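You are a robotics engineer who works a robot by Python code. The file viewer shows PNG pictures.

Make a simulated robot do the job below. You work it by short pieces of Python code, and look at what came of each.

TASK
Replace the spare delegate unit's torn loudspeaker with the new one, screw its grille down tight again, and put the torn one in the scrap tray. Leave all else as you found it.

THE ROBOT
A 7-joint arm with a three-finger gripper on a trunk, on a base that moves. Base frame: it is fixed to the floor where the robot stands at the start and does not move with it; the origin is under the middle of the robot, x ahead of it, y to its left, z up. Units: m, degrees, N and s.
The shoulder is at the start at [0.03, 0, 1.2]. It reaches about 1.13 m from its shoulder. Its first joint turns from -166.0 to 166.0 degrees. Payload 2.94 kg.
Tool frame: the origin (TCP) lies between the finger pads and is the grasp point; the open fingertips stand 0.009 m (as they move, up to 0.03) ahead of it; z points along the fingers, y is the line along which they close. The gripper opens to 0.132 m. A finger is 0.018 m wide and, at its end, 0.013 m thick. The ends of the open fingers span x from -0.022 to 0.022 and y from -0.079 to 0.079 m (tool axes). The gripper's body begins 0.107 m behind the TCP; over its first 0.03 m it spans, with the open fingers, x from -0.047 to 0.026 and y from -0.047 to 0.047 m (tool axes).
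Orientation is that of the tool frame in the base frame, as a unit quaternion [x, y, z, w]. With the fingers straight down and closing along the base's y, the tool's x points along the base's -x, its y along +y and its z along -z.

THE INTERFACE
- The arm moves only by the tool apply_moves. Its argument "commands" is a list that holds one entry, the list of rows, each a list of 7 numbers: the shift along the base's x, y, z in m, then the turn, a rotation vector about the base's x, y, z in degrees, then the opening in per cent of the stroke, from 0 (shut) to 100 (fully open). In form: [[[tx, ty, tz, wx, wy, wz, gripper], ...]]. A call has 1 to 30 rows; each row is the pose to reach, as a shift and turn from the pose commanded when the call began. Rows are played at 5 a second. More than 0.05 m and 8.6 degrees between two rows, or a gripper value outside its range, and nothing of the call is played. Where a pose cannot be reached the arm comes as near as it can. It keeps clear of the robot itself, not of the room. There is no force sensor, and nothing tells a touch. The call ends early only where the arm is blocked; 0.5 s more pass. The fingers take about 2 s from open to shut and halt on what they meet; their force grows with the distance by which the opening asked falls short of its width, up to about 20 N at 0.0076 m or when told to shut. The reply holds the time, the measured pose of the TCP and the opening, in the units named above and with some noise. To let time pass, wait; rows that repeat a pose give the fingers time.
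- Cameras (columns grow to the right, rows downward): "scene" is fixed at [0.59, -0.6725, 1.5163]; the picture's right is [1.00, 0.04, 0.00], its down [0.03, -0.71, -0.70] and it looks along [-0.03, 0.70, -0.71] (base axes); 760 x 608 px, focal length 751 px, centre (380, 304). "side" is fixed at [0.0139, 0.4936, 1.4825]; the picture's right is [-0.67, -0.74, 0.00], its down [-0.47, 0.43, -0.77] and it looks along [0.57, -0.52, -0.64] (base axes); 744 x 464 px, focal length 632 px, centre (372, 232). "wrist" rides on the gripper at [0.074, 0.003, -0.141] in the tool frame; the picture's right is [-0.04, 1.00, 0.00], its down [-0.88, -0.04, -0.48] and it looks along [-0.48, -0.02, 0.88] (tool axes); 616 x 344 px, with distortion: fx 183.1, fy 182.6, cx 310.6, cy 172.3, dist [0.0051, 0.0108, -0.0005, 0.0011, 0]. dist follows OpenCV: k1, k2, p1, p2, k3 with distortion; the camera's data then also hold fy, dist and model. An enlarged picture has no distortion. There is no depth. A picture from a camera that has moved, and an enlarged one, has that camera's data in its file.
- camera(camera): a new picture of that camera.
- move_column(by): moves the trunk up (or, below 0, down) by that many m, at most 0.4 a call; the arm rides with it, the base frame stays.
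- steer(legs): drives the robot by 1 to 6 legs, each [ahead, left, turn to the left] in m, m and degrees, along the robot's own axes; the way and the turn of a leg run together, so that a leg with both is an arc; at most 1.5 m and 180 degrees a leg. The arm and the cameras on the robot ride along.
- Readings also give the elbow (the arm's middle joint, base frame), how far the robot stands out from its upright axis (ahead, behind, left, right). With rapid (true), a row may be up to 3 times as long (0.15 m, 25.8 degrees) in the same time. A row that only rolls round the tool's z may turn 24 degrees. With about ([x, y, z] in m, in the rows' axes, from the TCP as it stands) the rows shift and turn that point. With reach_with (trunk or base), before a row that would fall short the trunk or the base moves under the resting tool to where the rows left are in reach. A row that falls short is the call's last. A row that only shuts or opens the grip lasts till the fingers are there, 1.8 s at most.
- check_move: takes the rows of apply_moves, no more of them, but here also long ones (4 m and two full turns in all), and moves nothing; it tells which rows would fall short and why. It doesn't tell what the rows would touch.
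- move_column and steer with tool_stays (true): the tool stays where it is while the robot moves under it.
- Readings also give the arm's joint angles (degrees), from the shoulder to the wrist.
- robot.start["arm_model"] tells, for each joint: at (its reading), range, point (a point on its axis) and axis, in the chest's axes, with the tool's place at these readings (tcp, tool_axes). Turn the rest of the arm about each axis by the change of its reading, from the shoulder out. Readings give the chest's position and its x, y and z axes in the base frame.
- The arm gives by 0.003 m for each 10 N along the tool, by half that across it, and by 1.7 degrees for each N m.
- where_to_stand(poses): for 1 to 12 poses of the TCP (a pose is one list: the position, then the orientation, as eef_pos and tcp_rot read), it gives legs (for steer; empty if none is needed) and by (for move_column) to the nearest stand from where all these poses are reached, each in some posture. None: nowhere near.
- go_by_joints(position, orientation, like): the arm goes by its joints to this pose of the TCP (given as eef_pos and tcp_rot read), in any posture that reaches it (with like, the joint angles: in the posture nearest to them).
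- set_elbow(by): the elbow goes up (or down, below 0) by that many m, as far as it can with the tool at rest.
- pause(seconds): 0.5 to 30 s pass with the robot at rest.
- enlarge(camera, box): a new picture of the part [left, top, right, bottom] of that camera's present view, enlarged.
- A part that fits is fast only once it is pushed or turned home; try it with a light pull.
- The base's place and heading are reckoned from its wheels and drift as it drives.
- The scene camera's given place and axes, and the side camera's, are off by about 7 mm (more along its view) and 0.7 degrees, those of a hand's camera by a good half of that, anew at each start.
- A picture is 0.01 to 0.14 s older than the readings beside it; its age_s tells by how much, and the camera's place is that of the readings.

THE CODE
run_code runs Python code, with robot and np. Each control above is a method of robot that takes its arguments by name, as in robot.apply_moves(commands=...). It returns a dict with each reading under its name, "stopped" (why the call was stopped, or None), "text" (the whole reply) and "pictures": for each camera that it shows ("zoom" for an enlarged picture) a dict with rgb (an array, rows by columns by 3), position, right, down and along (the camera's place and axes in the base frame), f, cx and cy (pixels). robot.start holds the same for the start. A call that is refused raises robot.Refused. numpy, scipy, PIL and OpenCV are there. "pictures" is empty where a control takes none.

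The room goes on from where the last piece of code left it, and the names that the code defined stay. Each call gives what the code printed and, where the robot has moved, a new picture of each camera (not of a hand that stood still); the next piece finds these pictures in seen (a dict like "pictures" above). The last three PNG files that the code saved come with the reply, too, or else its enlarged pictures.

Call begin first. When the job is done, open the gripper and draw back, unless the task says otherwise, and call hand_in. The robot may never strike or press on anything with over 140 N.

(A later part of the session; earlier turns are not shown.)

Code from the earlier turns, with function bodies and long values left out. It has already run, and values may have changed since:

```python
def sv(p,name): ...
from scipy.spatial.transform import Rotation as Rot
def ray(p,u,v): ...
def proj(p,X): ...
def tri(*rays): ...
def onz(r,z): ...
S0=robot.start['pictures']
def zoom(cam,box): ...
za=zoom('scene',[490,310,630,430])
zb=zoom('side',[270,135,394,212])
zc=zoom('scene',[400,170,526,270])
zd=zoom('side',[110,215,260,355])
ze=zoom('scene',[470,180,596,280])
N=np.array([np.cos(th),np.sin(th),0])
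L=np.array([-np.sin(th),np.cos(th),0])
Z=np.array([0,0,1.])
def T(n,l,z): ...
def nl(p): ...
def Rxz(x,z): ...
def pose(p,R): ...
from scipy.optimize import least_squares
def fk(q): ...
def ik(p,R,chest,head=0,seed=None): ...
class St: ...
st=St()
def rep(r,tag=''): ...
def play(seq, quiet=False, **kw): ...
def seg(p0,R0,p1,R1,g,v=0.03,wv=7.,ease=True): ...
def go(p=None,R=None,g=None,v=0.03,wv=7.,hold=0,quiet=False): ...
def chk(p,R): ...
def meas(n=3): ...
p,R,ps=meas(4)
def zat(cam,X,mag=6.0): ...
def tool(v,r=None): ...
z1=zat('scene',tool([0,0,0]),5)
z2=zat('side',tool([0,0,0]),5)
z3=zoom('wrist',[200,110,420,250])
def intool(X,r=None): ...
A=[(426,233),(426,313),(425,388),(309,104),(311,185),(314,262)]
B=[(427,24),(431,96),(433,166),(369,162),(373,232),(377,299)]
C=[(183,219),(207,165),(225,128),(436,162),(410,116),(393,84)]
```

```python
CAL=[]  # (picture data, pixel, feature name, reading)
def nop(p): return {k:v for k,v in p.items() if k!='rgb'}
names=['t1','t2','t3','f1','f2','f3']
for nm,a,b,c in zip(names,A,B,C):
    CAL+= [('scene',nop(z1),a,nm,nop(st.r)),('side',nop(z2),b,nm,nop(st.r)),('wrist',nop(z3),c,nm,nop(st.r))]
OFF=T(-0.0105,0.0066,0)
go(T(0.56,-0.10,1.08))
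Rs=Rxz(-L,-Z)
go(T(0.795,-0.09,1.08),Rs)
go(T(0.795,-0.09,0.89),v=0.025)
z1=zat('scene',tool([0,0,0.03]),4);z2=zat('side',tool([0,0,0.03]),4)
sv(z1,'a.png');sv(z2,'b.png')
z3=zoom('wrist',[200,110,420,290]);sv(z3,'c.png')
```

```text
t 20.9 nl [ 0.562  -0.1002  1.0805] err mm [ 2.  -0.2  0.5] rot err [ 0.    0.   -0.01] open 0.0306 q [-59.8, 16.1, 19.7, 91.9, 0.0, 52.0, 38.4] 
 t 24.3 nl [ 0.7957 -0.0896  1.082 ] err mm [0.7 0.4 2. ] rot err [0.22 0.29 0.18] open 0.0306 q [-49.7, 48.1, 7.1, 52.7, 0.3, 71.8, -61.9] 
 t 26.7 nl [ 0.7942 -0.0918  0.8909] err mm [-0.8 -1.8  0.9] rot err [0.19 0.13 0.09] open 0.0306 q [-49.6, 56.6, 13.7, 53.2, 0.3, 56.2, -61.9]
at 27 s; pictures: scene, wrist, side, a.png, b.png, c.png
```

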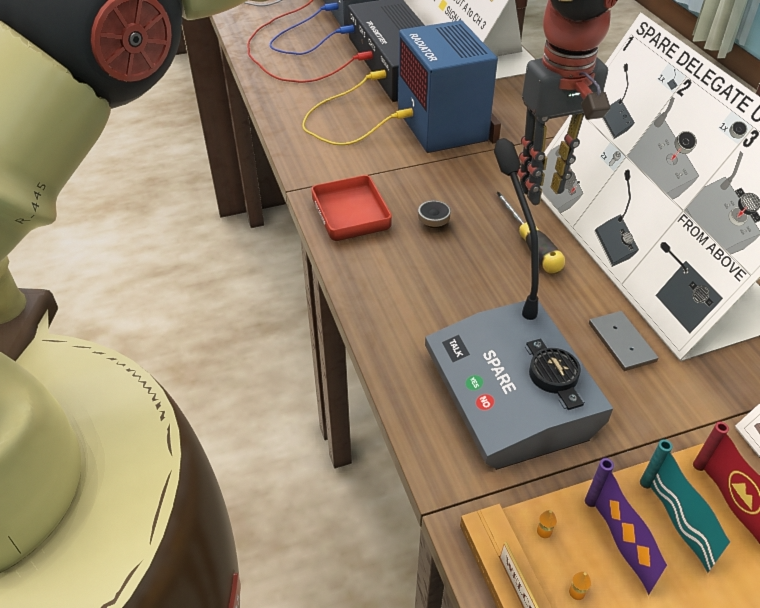

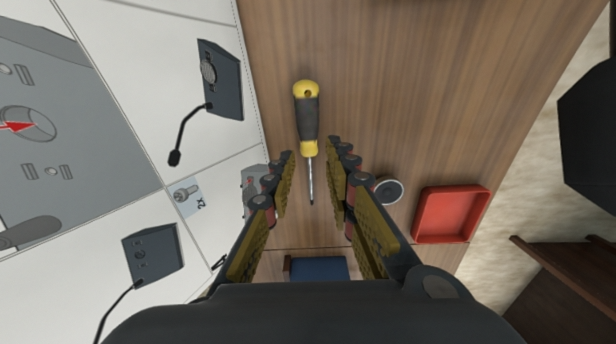

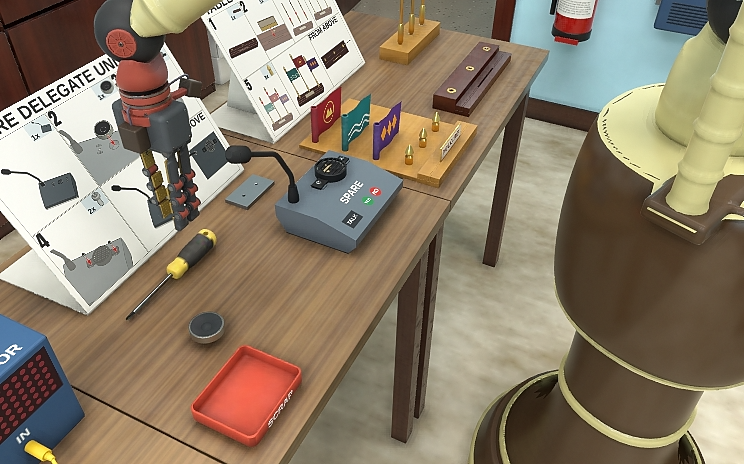

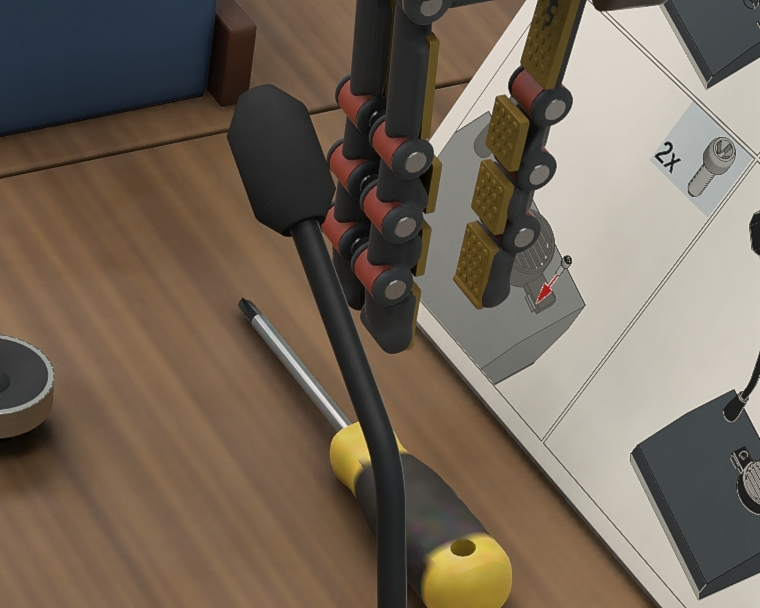

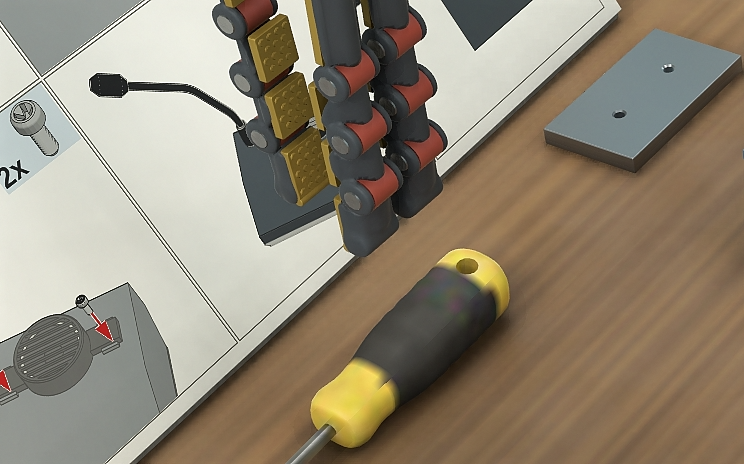

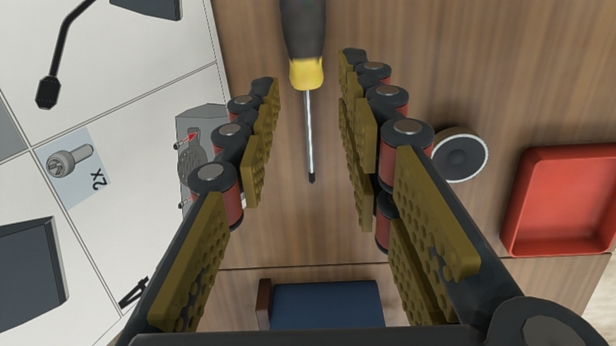

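```python
for nm,a in zip(names,[(555,108),(539,174),(524,237),(415,162),(405,227),(395,290)]): CAL.append(('scene',nop(z1),a,nm,nop(st.r)))
for nm,a in zip(['u1','u2','u3','g1','g2','g3'],[(226,24),(243,81),(259,138),(329,86),(341,144),(353,201)]): CAL.append(('side',nop(z2),a,nm,nop(st.r)))
go(T(0.796,-0.03,0.87),g=45,hold=5)
z3=zoom('wrist',[230,10,390,100]);sv(z3,'a.png')
z4=zoom('wrist',[230,70,390,180]);sv(z4,'b.png')
wp=robot.camera(camera='wrist')['pictures']['wrist']
```

```text
t 29.0 nl [ 0.7966 -0.0315  0.8691] err mm [ 0.6 -1.5 -0.9] rot err [0.12 0.22 0.09] open 0.0595 q [-53.3, 65.2, 9.9, 44.2, 0.3, 60.4, -58.2]
at 29 s; pictures: scene, wrist, side, a.png, b.png
```

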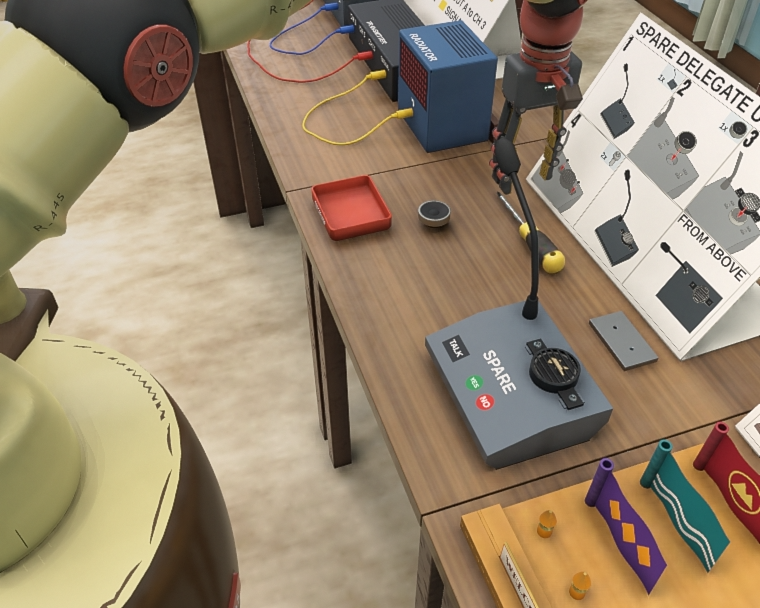

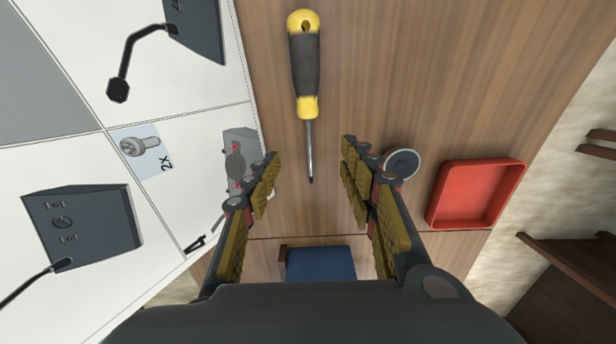

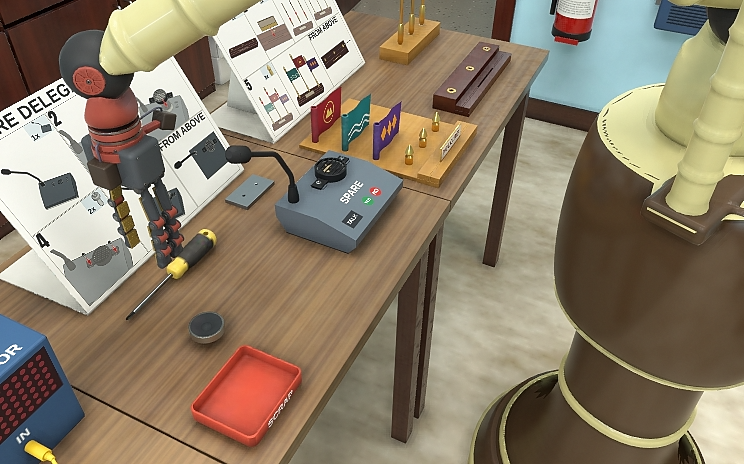

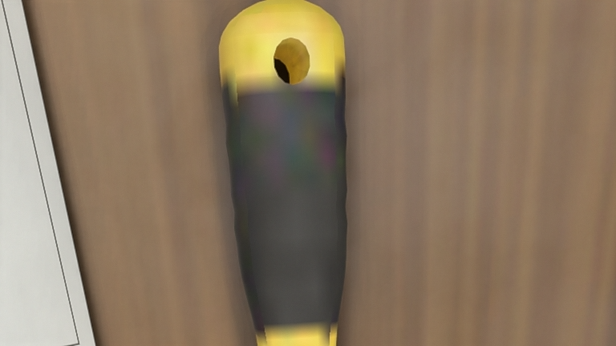

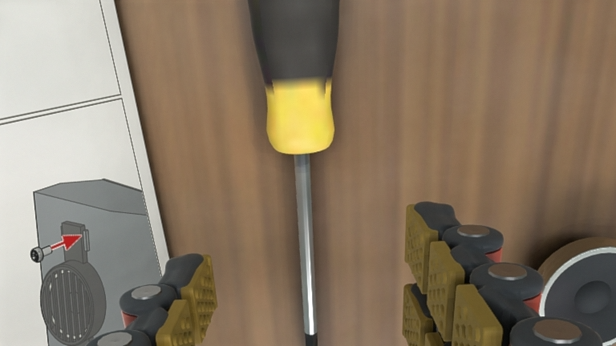

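```python
def prof(zz,rows,z=0.777):
    for v,u0,u1 in rows:
        a=nl(onz(ray(zz,u0,v),z));b=nl(onz(ray(zz,u1,v),z));print('c',(a+b)/2,'w',round(np.linalg.norm(a-b),4))
prof(z3,[(0,262,303),(20,228,337),(50,219,345),(100,223,346),(150,229,347),(200,233,346),(250,240,345),(300,250,340),(330,256,337)])
prof(z4,[(80,264,334),(100,267,332),(130,267,334),(152,285,315),(250,299,314)],0.773)
print(nl(onz(ray(wp,311,183),0.763)), nl(onz(ray(z3,291,61),0.791)))
print(nl(onz(ray(wp,402,162),0.782)))
```

```text
c [ 0.7972 -0.1601  0.777 ] w 0.0104
c [ 0.7975 -0.1562  0.777 ] w 0.0279
c [ 0.798  -0.1501  0.777 ] w 0.0328
c [ 0.798  -0.1395  0.777 ] w 0.0329
c [ 0.7977 -0.1283  0.777 ] w 0.0324
c [ 0.798  -0.1165  0.777 ] w 0.032
c [ 0.7979 -0.104   0.777 ] w 0.0306
c [ 0.7979 -0.0907  0.777 ] w 0.027
c [ 0.7979 -0.0823  0.777 ] w 0.0248
c [ 0.7977 -0.0829  0.773 ] w 0.0266
c [ 0.7978 -0.0758  0.773 ] w 0.0251
c [ 0.798  -0.0646  0.773 ] w 0.0265
c [ 0.7987 -0.0561  0.773 ] w 0.0121
c [ 0.7981 -0.0139  0.773 ] w 0.0066
[0.7985 0.0468 0.763 ] [ 0.7956 -0.1453  0.791 ]
[0.6718 0.0068 0.782 ]
at 29 s; pictures: none, as the robot has not moved
```

```python
for cam,pp,uv,nm in [('scene',zc,(588,133),'Wtip'),('side',zd,(178,347),'Wtip'),('wrist',wp,(311,183),'Wtip'),
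   ('scene',ze,(499,447),'Whole'),('side',zd,(441,61),'Whole'),('wrist',z3,(291,61),'Whole'),
   ('scene',za,(267,171),'WsL'),('side',zb,(291,281),'WsL'),('scene',za,(444,441),'WsR'),('side',zb,(431,136),'WsR'),
   ('scene',za,(649,499),'Wc'),('side',zb,(355,91),'Wc'),('scene',zc,(208,246),'Wspk'),('side',zd,(443,364),'Wspk')]:
    CAL.append((cam,nop(pp),uv,nm,nop(st.r)))
CC={c:np.zeros(6) for c in ['scene','side','wrist']}
def camname(p):
    for c in ['scene','side']:
        if np.linalg.norm(np.array(p['position'])-S0[c]['position'])<1e-3: return c
    return 'wrist'
def fix(p,CC_=None):
    CC_=CC_ or CC
    c=camname(p);x=CC_[c];M=np.c_[p['right'],p['down'],p['along']]
    U,_,Vt=np.linalg.svd(M);M=U@Vt
    q=dict(p);q['position']=np.array(p['position'])+M@x[:3]
    M2=M@Rot.from_rotvec(x[3:]).as_matrix()
    q['right'],q['down'],q['along']=M2.T
    return q
def rr(p,u,v): return ray(fix(p),u,v)
def pj(p,X): return proj(fix(p),X)
def bundle(verbose=True):
    Wn=sorted({c[3] for c in CAL if c[3][0]=='W'});Tn=sorted({c[3] for c in CAL if c[3][0]=='T'})
    def pins(y):
        xo,xt,yy,z1_,dz=y
        P={}
        for i in range(3):
            z=z1_+dz*i
            P['t%d'%(i+1)]=[xt,-yy,z];P['u%d'%(i+1)]=[-xt,-yy,z];P['f%d'%(i+1)]=[xo,yy,z];P['g%d'%(i+1)]=[-xo,yy,z]
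        return P
    W0=[tri(*[ray(c[1],*c[2]) for c in CAL if c[3]==w])[0] for w in Wn]
    T0=[]
    for w in Tn:
        rs=[]
        for c in CAL:
            if c[3]==w:
                o,d=ray(c[1],*c[2]);rs.append((intool(o,c[4]),Rot.from_quat(c[4]['tcp_rot']).inv().apply(d)))
        T0.append(tri(*rs)[0])
    x0=np.r_[np.zeros(18),[0.0235,0.0105,0.029,-0.052,0.0265],np.ravel(W0),np.ravel(T0)]
    def f(x,show=False):
        C_={'scene':x[:6],'side':x[6:12],'wrist':x[12:18]};P=pins(x[18:23]);res=[]
        for cam,pp,uv,nm,r in CAL:
            if nm[0]=='W': X=x[23+3*Wn.index(nm):][:3]
            elif nm[0]=='T': X=tool(x[23+3*len(Wn)+3*Tn.index(nm):][:3],r)
            else: X=tool(P[nm],r)
            q=fix(pp,C_);o,d=ray(q,*uv);e=np.cross(X-o,d)*1000
            if show and np.linalg.norm(e)>0.8: print(cam,nm,np.linalg.norm(e).round(2))
            res+=list(e/0.5)
        res+=list(x[0:3]/0.01)+list(x[3:6]/0.012)+list(x[6:9]/0.01)+list(x[9:12]/0.012)+list(x[12:15]/0.003)+list(x[15:18]/0.007)
        return np.array(res)
    s=least_squares(f,x0,loss='soft_l1',x_scale=0.001);x=s.x;f(x,True)
    CC.update({'scene':x[:6],'side':x[6:12],'wrist':x[12:18]})
    print(CC,x[18:23],'rms',np.sqrt(np.mean(s.fun**2)))
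    for i,w in enumerate(Wn): print(w,nl(x[23+3*i:26+3*i]))
    for i,w in enumerate(Tn): print(w,x[23+3*len(Wn)+3*i:][:3])
bundle()
```

```text
side g3 0.84
{'scene': array([-0.0052, -0.0048,  0.0046, -0.0023, -0.0084,  0.0007]), 'side': array([-0.001 , -0.0023,  0.0093, -0.0084,  0.0057, -0.009 ]), 'wrist': array([ 0.0014,  0.0019,  0.0007,  0.0066, -0.0009,  0.0026])} [ 0.0231  0.0102  0.0286 -0.0532  0.0262] rms 0.4823745714795136
Wc [ 0.7182 -0.4273  0.8156]
Whole [ 0.7939 -0.1446  0.7917]
WsL [ 0.6768 -0.3177  0.8254]
WsR [ 0.6775 -0.4036  0.8251]
Wspk [0.6727 0.0111 0.785 ]
Wtip [0.7974 0.045  0.7659]
at 29 s; pictures: none, as the robot has not moved
```

```python
def settle(p=None,R=None,it=2,quiet=False):
    # bring the MEASURED pose to p,R
    for i in range(it):
        r=st.r
        e=p-np.array(r['eef_pos']);w=(R*Rot.from_quat(r['tcp_rot']).inv()).as_rotvec() if R is not None else np.zeros(3)
        if np.linalg.norm(e)<0.0003 and np.linalg.norm(w)<0.002: break
        go(st.p+e,Rot.from_rotvec(w)*st.R,hold=2,quiet=True)
    if not quiet: rep(st.r)
go(T(0.7965,-0.126,0.85),g=42,v=0.02)
go(T(0.7965,-0.126,0.797),v=0.012)
settle(T(0.7965,-0.127,0.7955),Rs)
z1=zat('scene',tool([0,0,0.02]),5);z2=zat('side',tool([0,0,0.02]),5)
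sv(z1,'a.png');sv(z2,'b.png')
z3=zoom('wrist',[200,80,420,220]);sv(z3,'c.png')
```

```text
t 30.7 nl [ 0.7964 -0.1277  0.8516] err mm [-0.1 -1.7  1.6] rot err [ 0.09  0.06 -0.07] open 0.0556 q [-47.3, 56.8, 16.4, 55.0, 0.0, 51.5, -64.2] 
 t 32.5 nl [ 0.797  -0.1261  0.798 ] err mm [ 0.5 -0.1  1. ] rot err [-0.06  0.09 -0.07] open 0.0556 q [-47.4, 61.7, 16.8, 52.1, 0.0, 49.1, -64.0] 
 t 33.9 nl [ 0.7966 -0.1262  0.7938] err mm [1.2 0.5 0. ] rot err [-0.19  0.28 -0.21] open 0.0556 q [-47.3, 61.9, 16.9, 52.1, 0.0, 48.8, -64.0]
at 34 s; pictures: scene, wrist, side, a.png, b.png, c.png
```

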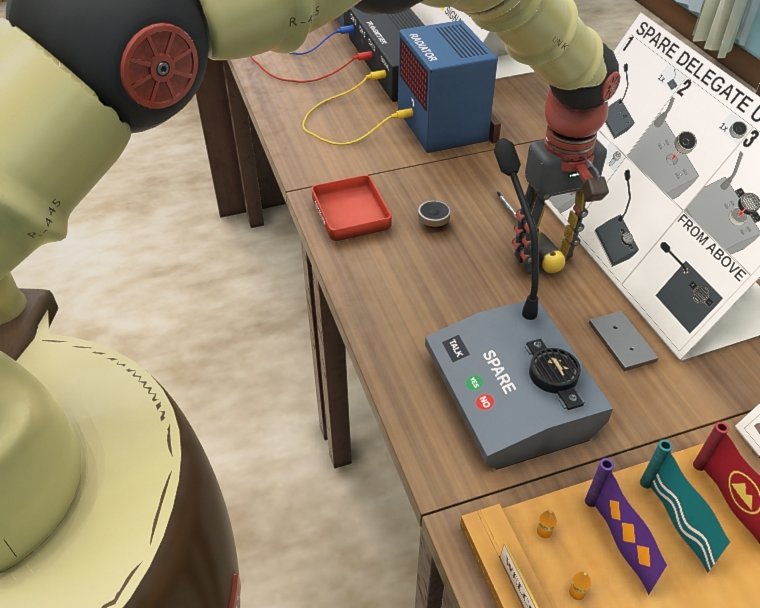

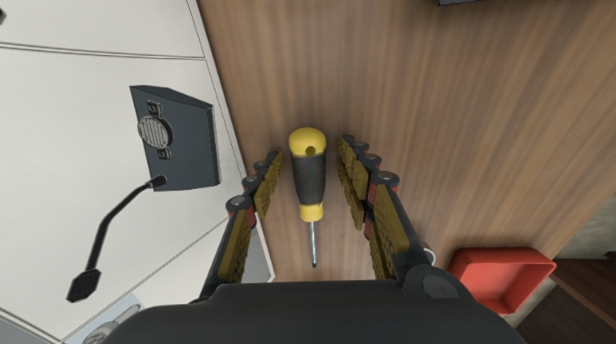

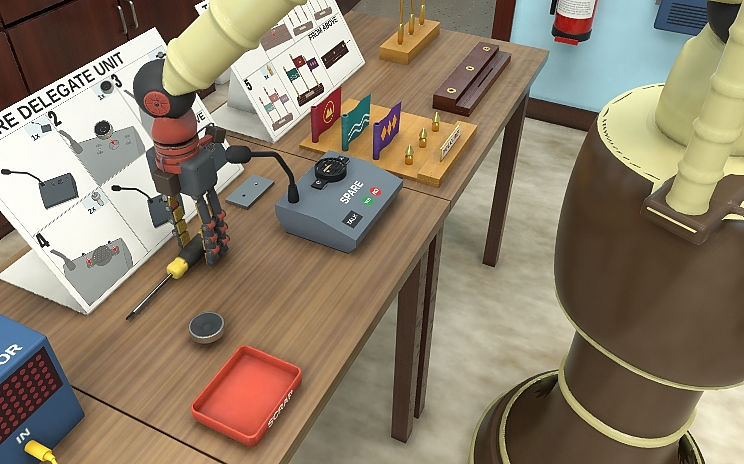

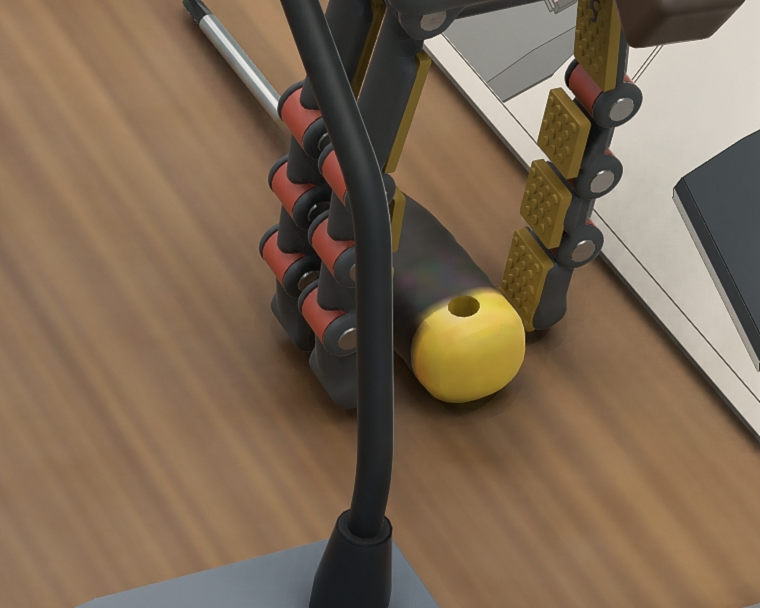

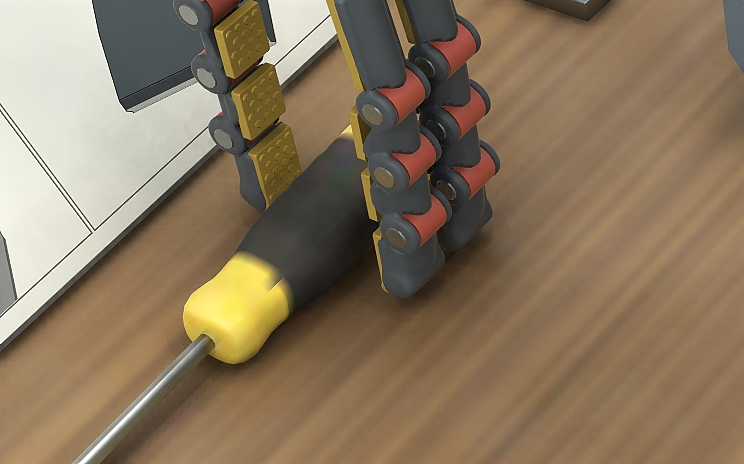

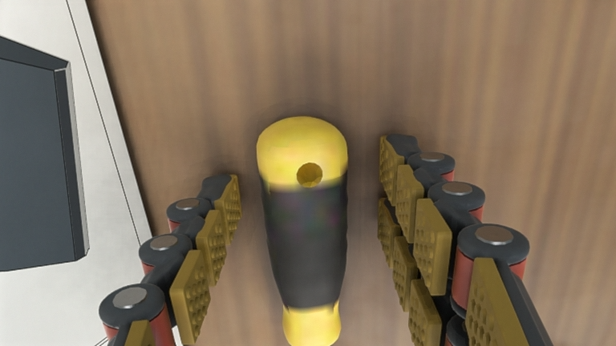

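```python
go(st.p+T(0.0015,0,0.001),hold=1)
go(g=0,hold=3)
HOME_GRASP=(np.array(st.r['eef_pos']),Rot.from_quat(st.r['tcp_rot']),st.p.copy(),st.R)
go(st.p+T(0,0,0.05),v=0.012)
z1=zat('scene',tool([-0.06,0,0.02]),3);z2=zat('side',tool([-0.06,0,0.02]),3)
sv(z1,'a.png');sv(z2,'b.png')
```

```text
t 34.5 nl [ 0.7984 -0.1281  0.7951] err mm [ 1.5 -1.4  0.3] rot err [-0.19  0.28 -0.21] open 0.0556 q [-47.3, 62.0, 16.8, 51.9, 0.0, 49.0, -64.1] 
 t 36.3 nl [ 0.7989 -0.1283  0.7952] err mm [ 2.  -1.5  0.4] rot err [-0.25 -0.04 -0.05] open 0.0332 q [-47.3, 61.8, 16.9, 52.1, -0.2, 48.6, -63.9] 
 t 38.4 nl [ 0.7989 -0.1283  0.8455] err mm [ 2.  -1.5  0.7] rot err [-0.09 -0.06 -0.05] open 0.0332 q [-47.2, 57.1, 16.6, 54.6, -0.1, 51.0, -64.1]
at 38 s; pictures: scene, wrist, side, a.png, b.png
```

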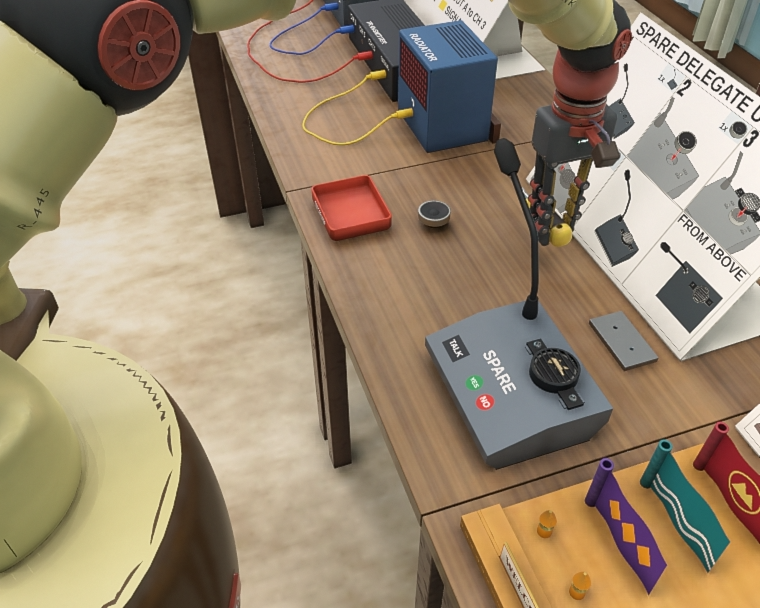

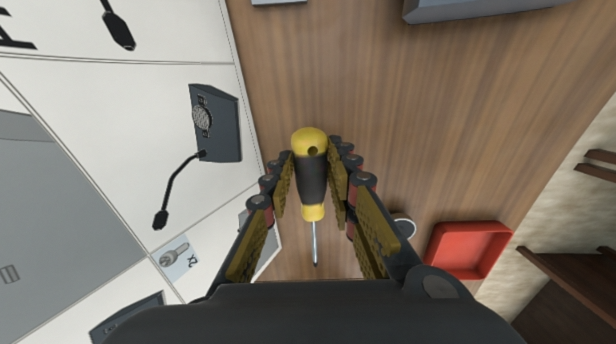

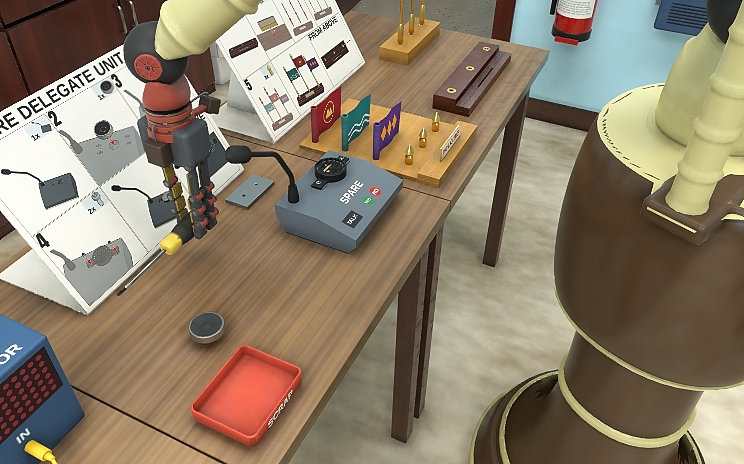

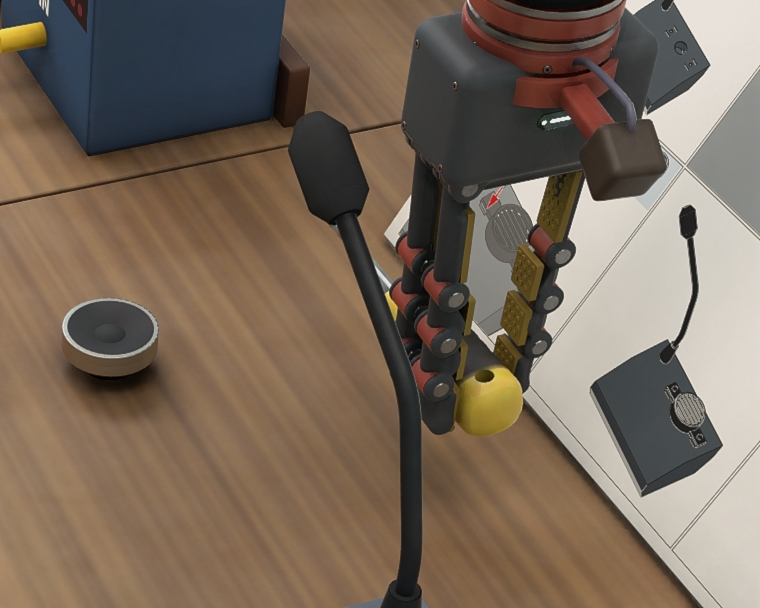

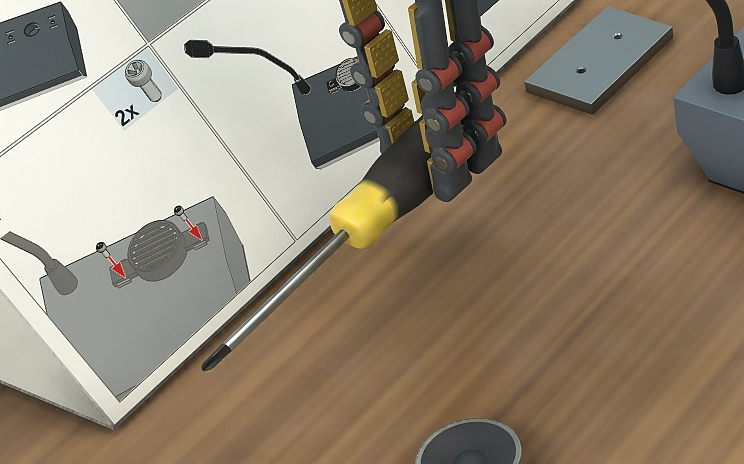

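```python
go(T(0.797,-0.127,1.085),v=0.025)
go(T(0.50,-0.08,1.085))
Re=Rxz(-N,-Z)
go(T(0.47,-0.08,1.0),Re,wv=6)
go(T(0.47,-0.08,0.83),v=0.02)
z1=zat('scene',tool([-0.06,0,0.04]),3.5);z2=zat('side',tool([-0.06,0,0.04]),3.5)
sv(z1,'a.png');sv(z2,'b.png')
z3=zoom('wrist',[170,60,450,280]);sv(z3,'c.png')
```

```text
t 41.1 nl [ 0.7973 -0.1284  1.0867] err mm [ 0.3 -1.4  1.7] rot err [-0.09 -0.06 -0.14] open 0.0332 q [-47.1, 43.6, 10.0, 56.1, 0.0, 69.6, -64.3] 
 t 44.1 nl [ 0.5006 -0.0802  1.0875] err mm [ 0.6 -0.2  2.5] rot err [ 0.03  0.16 -0.05] open 0.0332 q [-65.4, 10.2, 23.8, 95.1, 0.0, 50.4, -46.0] 
 t 48.2 nl [ 0.4702 -0.0794  1.0021] err mm [0.2 0.6 2.1] rot err [0.02 0.11 0.33] open 0.0332 q [-67.7, 12.6, 29.3, 98.1, -0.1, 39.9, 46.1] 
 t 50.9 nl [ 0.4714 -0.0815  0.8309] err mm [ 1.4 -1.5  0.9] rot err [-0.25 -0.07  0.33] open 0.0332 q [-67.6, 27.1, 37.0, 92.1, -0.2, 23.6, 46.0]
at 51 s; pictures: scene, wrist, side, a.png, b.png, c.png
```

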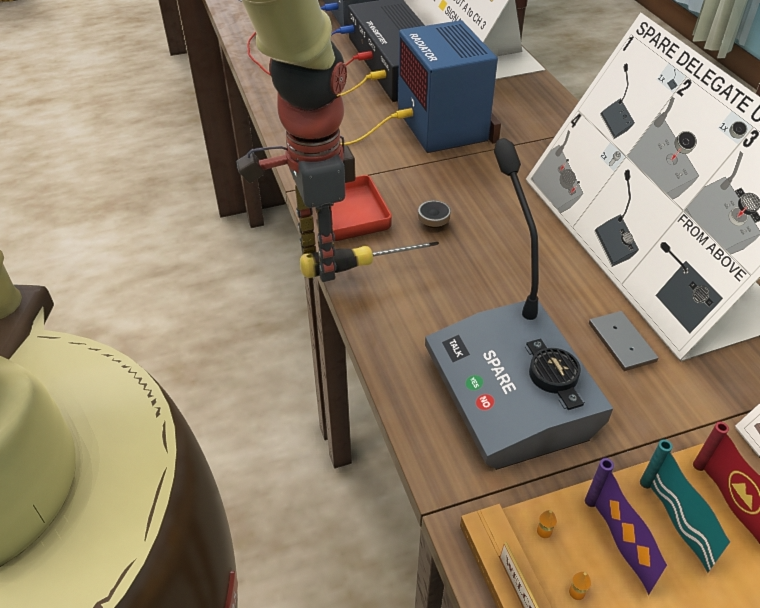

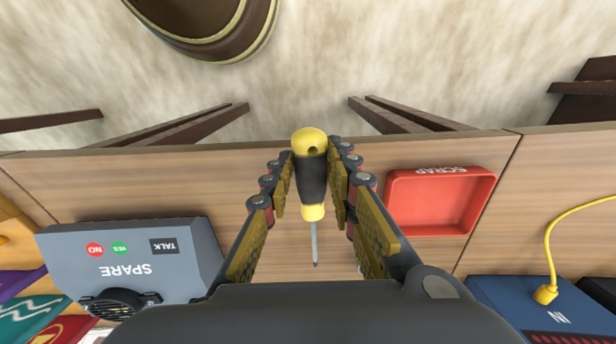

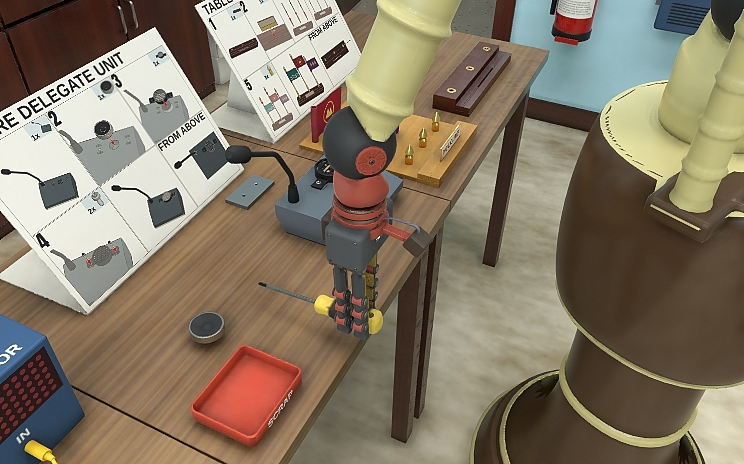

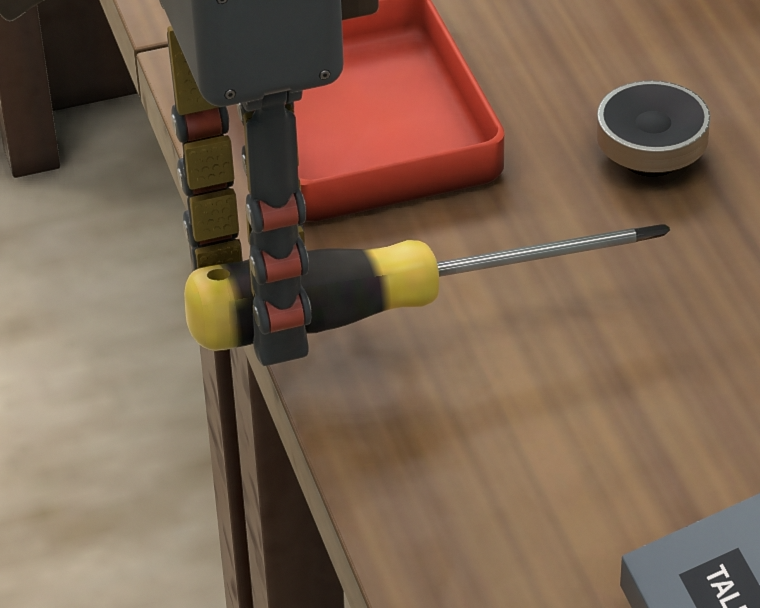

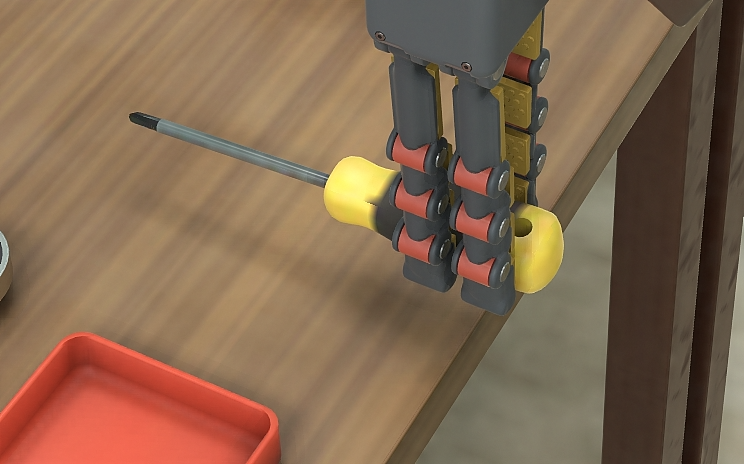

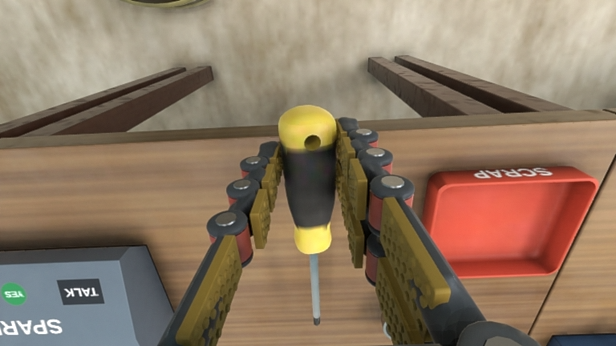

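```python
for zt in (0.758,0.761,0.764):
    print(zt,[nl(onz(rr(zz,*uv),zt))[:2] for zz,uv in [(z3,(150,143)),(z3,(450,127)),(z1,(269,368)),(z1,(369,606)),(z2,(492,312)),(z2,(390,461))]])
X,e=tri(rr(z1,669,228),rr(z2,130,116),rr(z3,317,325));print(nl(X),e,intool(X))
X,e=tri(rr(z1,218,273),rr(z2,523,228),rr(z3,313,142));print(nl(X),e,intool(X))
X,e=tri(rr(z1,438,268),rr(z2,329,181));print(nl(X),e,intool(X))
for cam,pp,uv,nm in [('scene',z1,(669,228),'Ttip0'),('side',z2,(130,116),'Ttip0'),('wrist',z3,(317,325),'Ttip0'),('scene',z1,(218,273),'Thole0'),('side',z2,(523,228),'Thole0'),('wrist',z3,(313,142),'Thole0')]:
    CAL.append((cam,nop(pp),uv,nm,nop(st.r)))
```

```text
0.758 [array([ 0.4765, -0.206 ]), array([0.4725, 0.0281]), array([ 0.4735, -0.0616]), array([ 0.4745, -0.1999]), array([ 0.4714, -0.0873]), array([ 0.4726, -0.0021])]
0.761 [array([ 0.4754, -0.2042]), array([0.4715, 0.0267]), array([ 0.4729, -0.0646]), array([ 0.4738, -0.2024]), array([ 0.4703, -0.0851]), array([ 0.4714, -0.0002])]
0.764 [array([ 0.4743, -0.2023]), array([0.4704, 0.0252]), array([ 0.4722, -0.0677]), array([ 0.4732, -0.2049]), array([ 0.4691, -0.0828]), array([0.4702, 0.0017])]
[ 0.6429 -0.0797  0.8018] [0.0002 0.0003 0.0004] [-0.1715  0.0009  0.0293]
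[ 0.4528 -0.077   0.8301] [0.0003 0.0003 0.0001] [0.0186 0.0046 0.0007]
[ 0.5428 -0.0799  0.8096] [0.0005 0.0005] [-0.0714  0.0012  0.0214]
at 51 s; pictures: none, as the robot has not moved
```

```python
go(T(0.4695,-0.08,0.803),v=0.008)
go(T(0.4695,-0.08,0.7935),v=0.003,hold=2)
```

```text
t 52.5 nl [ 0.4704 -0.0807  0.8036] err mm [ 0.9 -0.7  0.6] rot err [-0.25 -0.07  0.33] open 0.0332 q [-67.6, 30.0, 37.9, 90.4, -0.1, 21.4, 46.0] 
 t 54.1 nl [ 0.4692 -0.0801  0.7941] err mm [-0.3 -0.1  0.6] rot err [-0.02 -0.11  0.33] open 0.0332 q [-67.8, 31.0, 38.2, 89.8, -0.5, 20.6, 46.5]
at 54 s; pictures: scene, wrist, side
```

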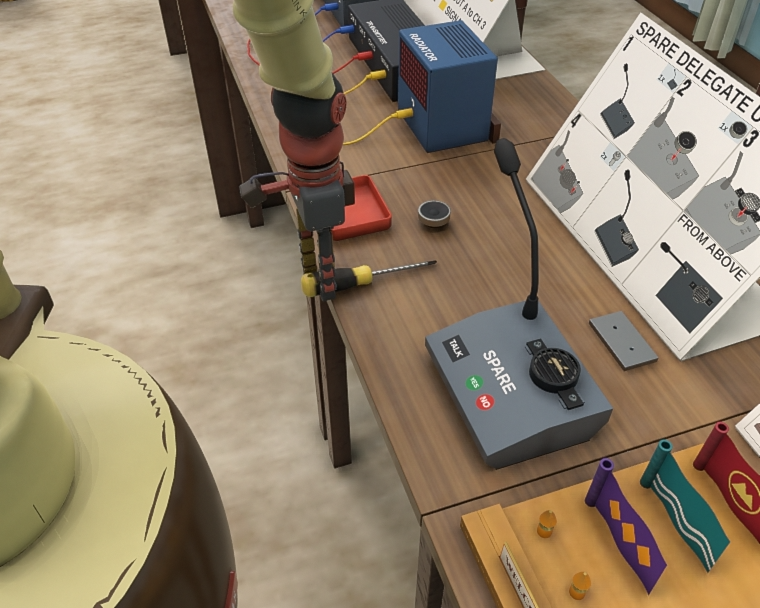

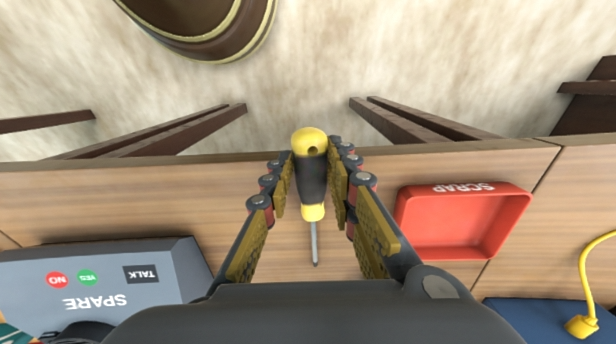

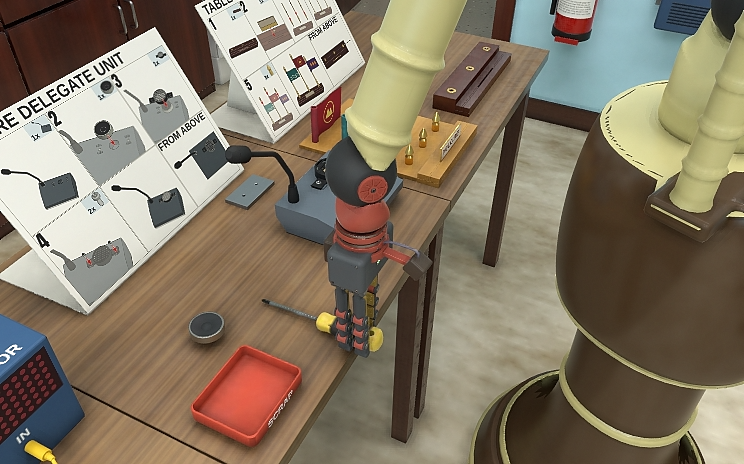

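```python
go(g=31,hold=4)
robot.pause(seconds=1.0)
z1=zat('scene',tool([-0.06,0,0.03]),3.5);z2=zat('side',tool([-0.06,0,0.03]),3.5)
sv(z1,'a.png');sv(z2,'b.png')
z3=zoom('wrist',[170,60,450,280]);sv(z3,'c.png')
```

```text
t 55.9 nl [ 0.4687 -0.0816  0.7936] err mm [-0.8 -1.6  0.1] rot err [-0.11  0.02 -0.12] open 0.0405 q [-67.8, 31.1, 38.3, 89.8, -0.4, 20.7, 46.9]
at 57 s; pictures: scene, wrist, side, a.png, b.png, c.png
```

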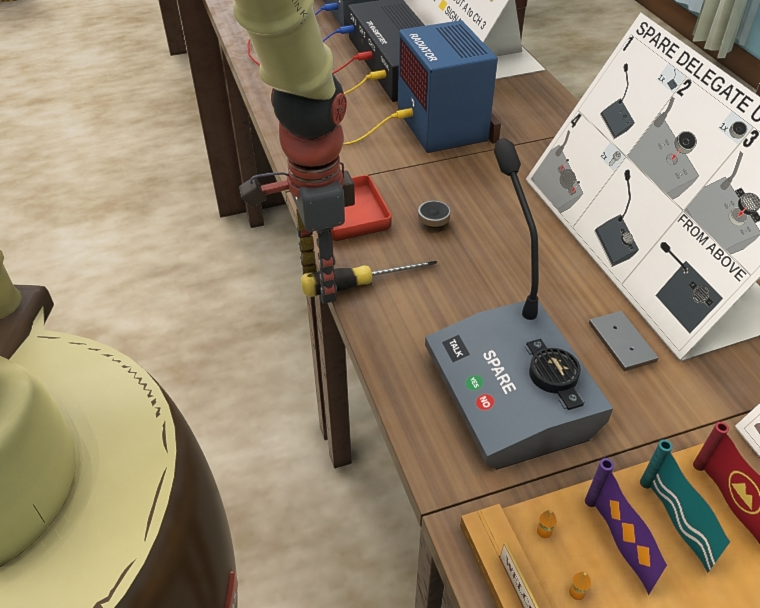

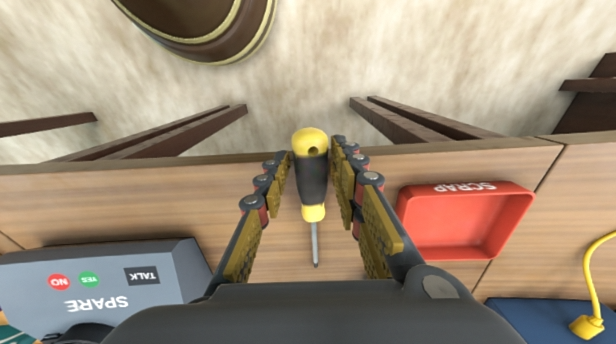

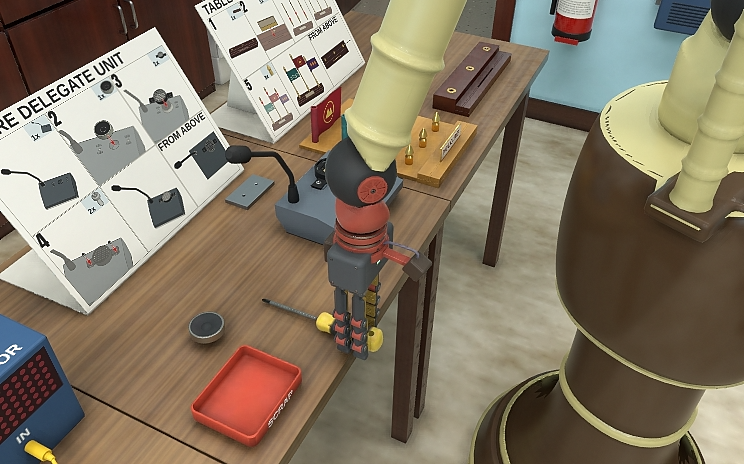

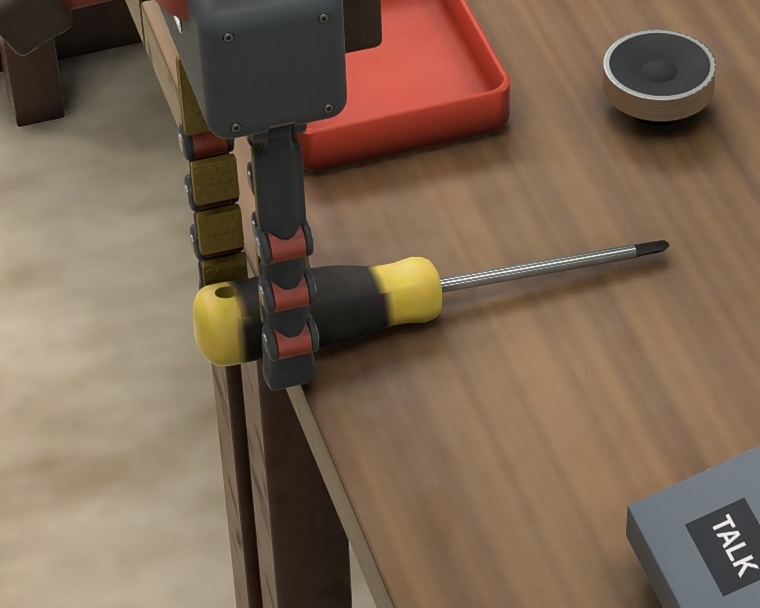

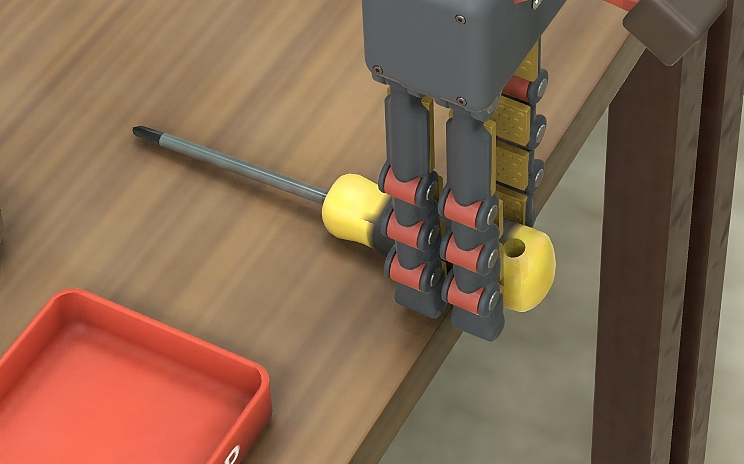

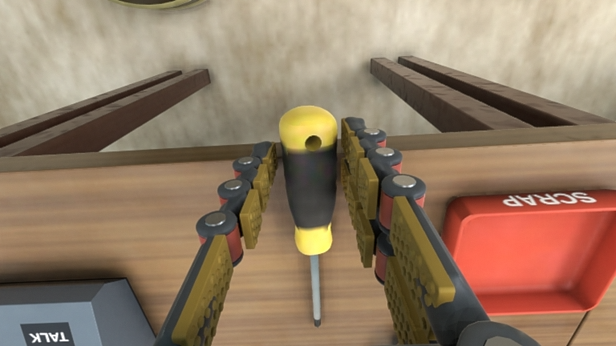

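```python
go(g=45,hold=3)
go(T(0.4695,-0.08,0.88),v=0.015)
go(T(0.40,-0.08,0.92))
Xc=T(0.54,-0.08,0.775)
z1=zat('scene',Xc,4.2);z2=zat('side',Xc,4.2)
sv(z1,'a.png');sv(z2,'b.png')
chk(T(0.38,-0.08,0.85),Rxz(Z,N))
```

```text
t 58.5 nl [ 0.4685 -0.0816  0.7939] err mm [-1.  -1.6  0.4] rot err [-0.23  0.04 -0.23] open 0.0593 q [-67.8, 31.1, 38.2, 89.8, -0.3, 20.8, 46.8] 
 t 60.5 nl [ 0.4704 -0.0803  0.8807] err mm [ 0.9 -0.3  0.7] rot err [-0.13 -0.09 -0.01] open 0.0593 q [-67.6, 22.2, 35.2, 94.4, -0.2, 28.0, 46.6] 
 t 61.8 nl [ 0.4003 -0.0794  0.9209] err mm [0.3 0.6 0.9] rot err [-0.13 -0.09 -0.12] open 0.0593 q [-73.7, 13.6, 35.8, 102.4, -0.4, 28.0, 52.8] 
would fall short: row 1 (row 1: the arm would meet the robot's body; short by 0.058 m and 142.0 degrees; no clear posture reaches the last pose from here; it does with the base 0.141 m ahead and 0.141 to the left; with reach_with the robot looks for a place from which the rows are in reach)
at 62 s; pictures: scene, wrist, side, a.png, b.png
```

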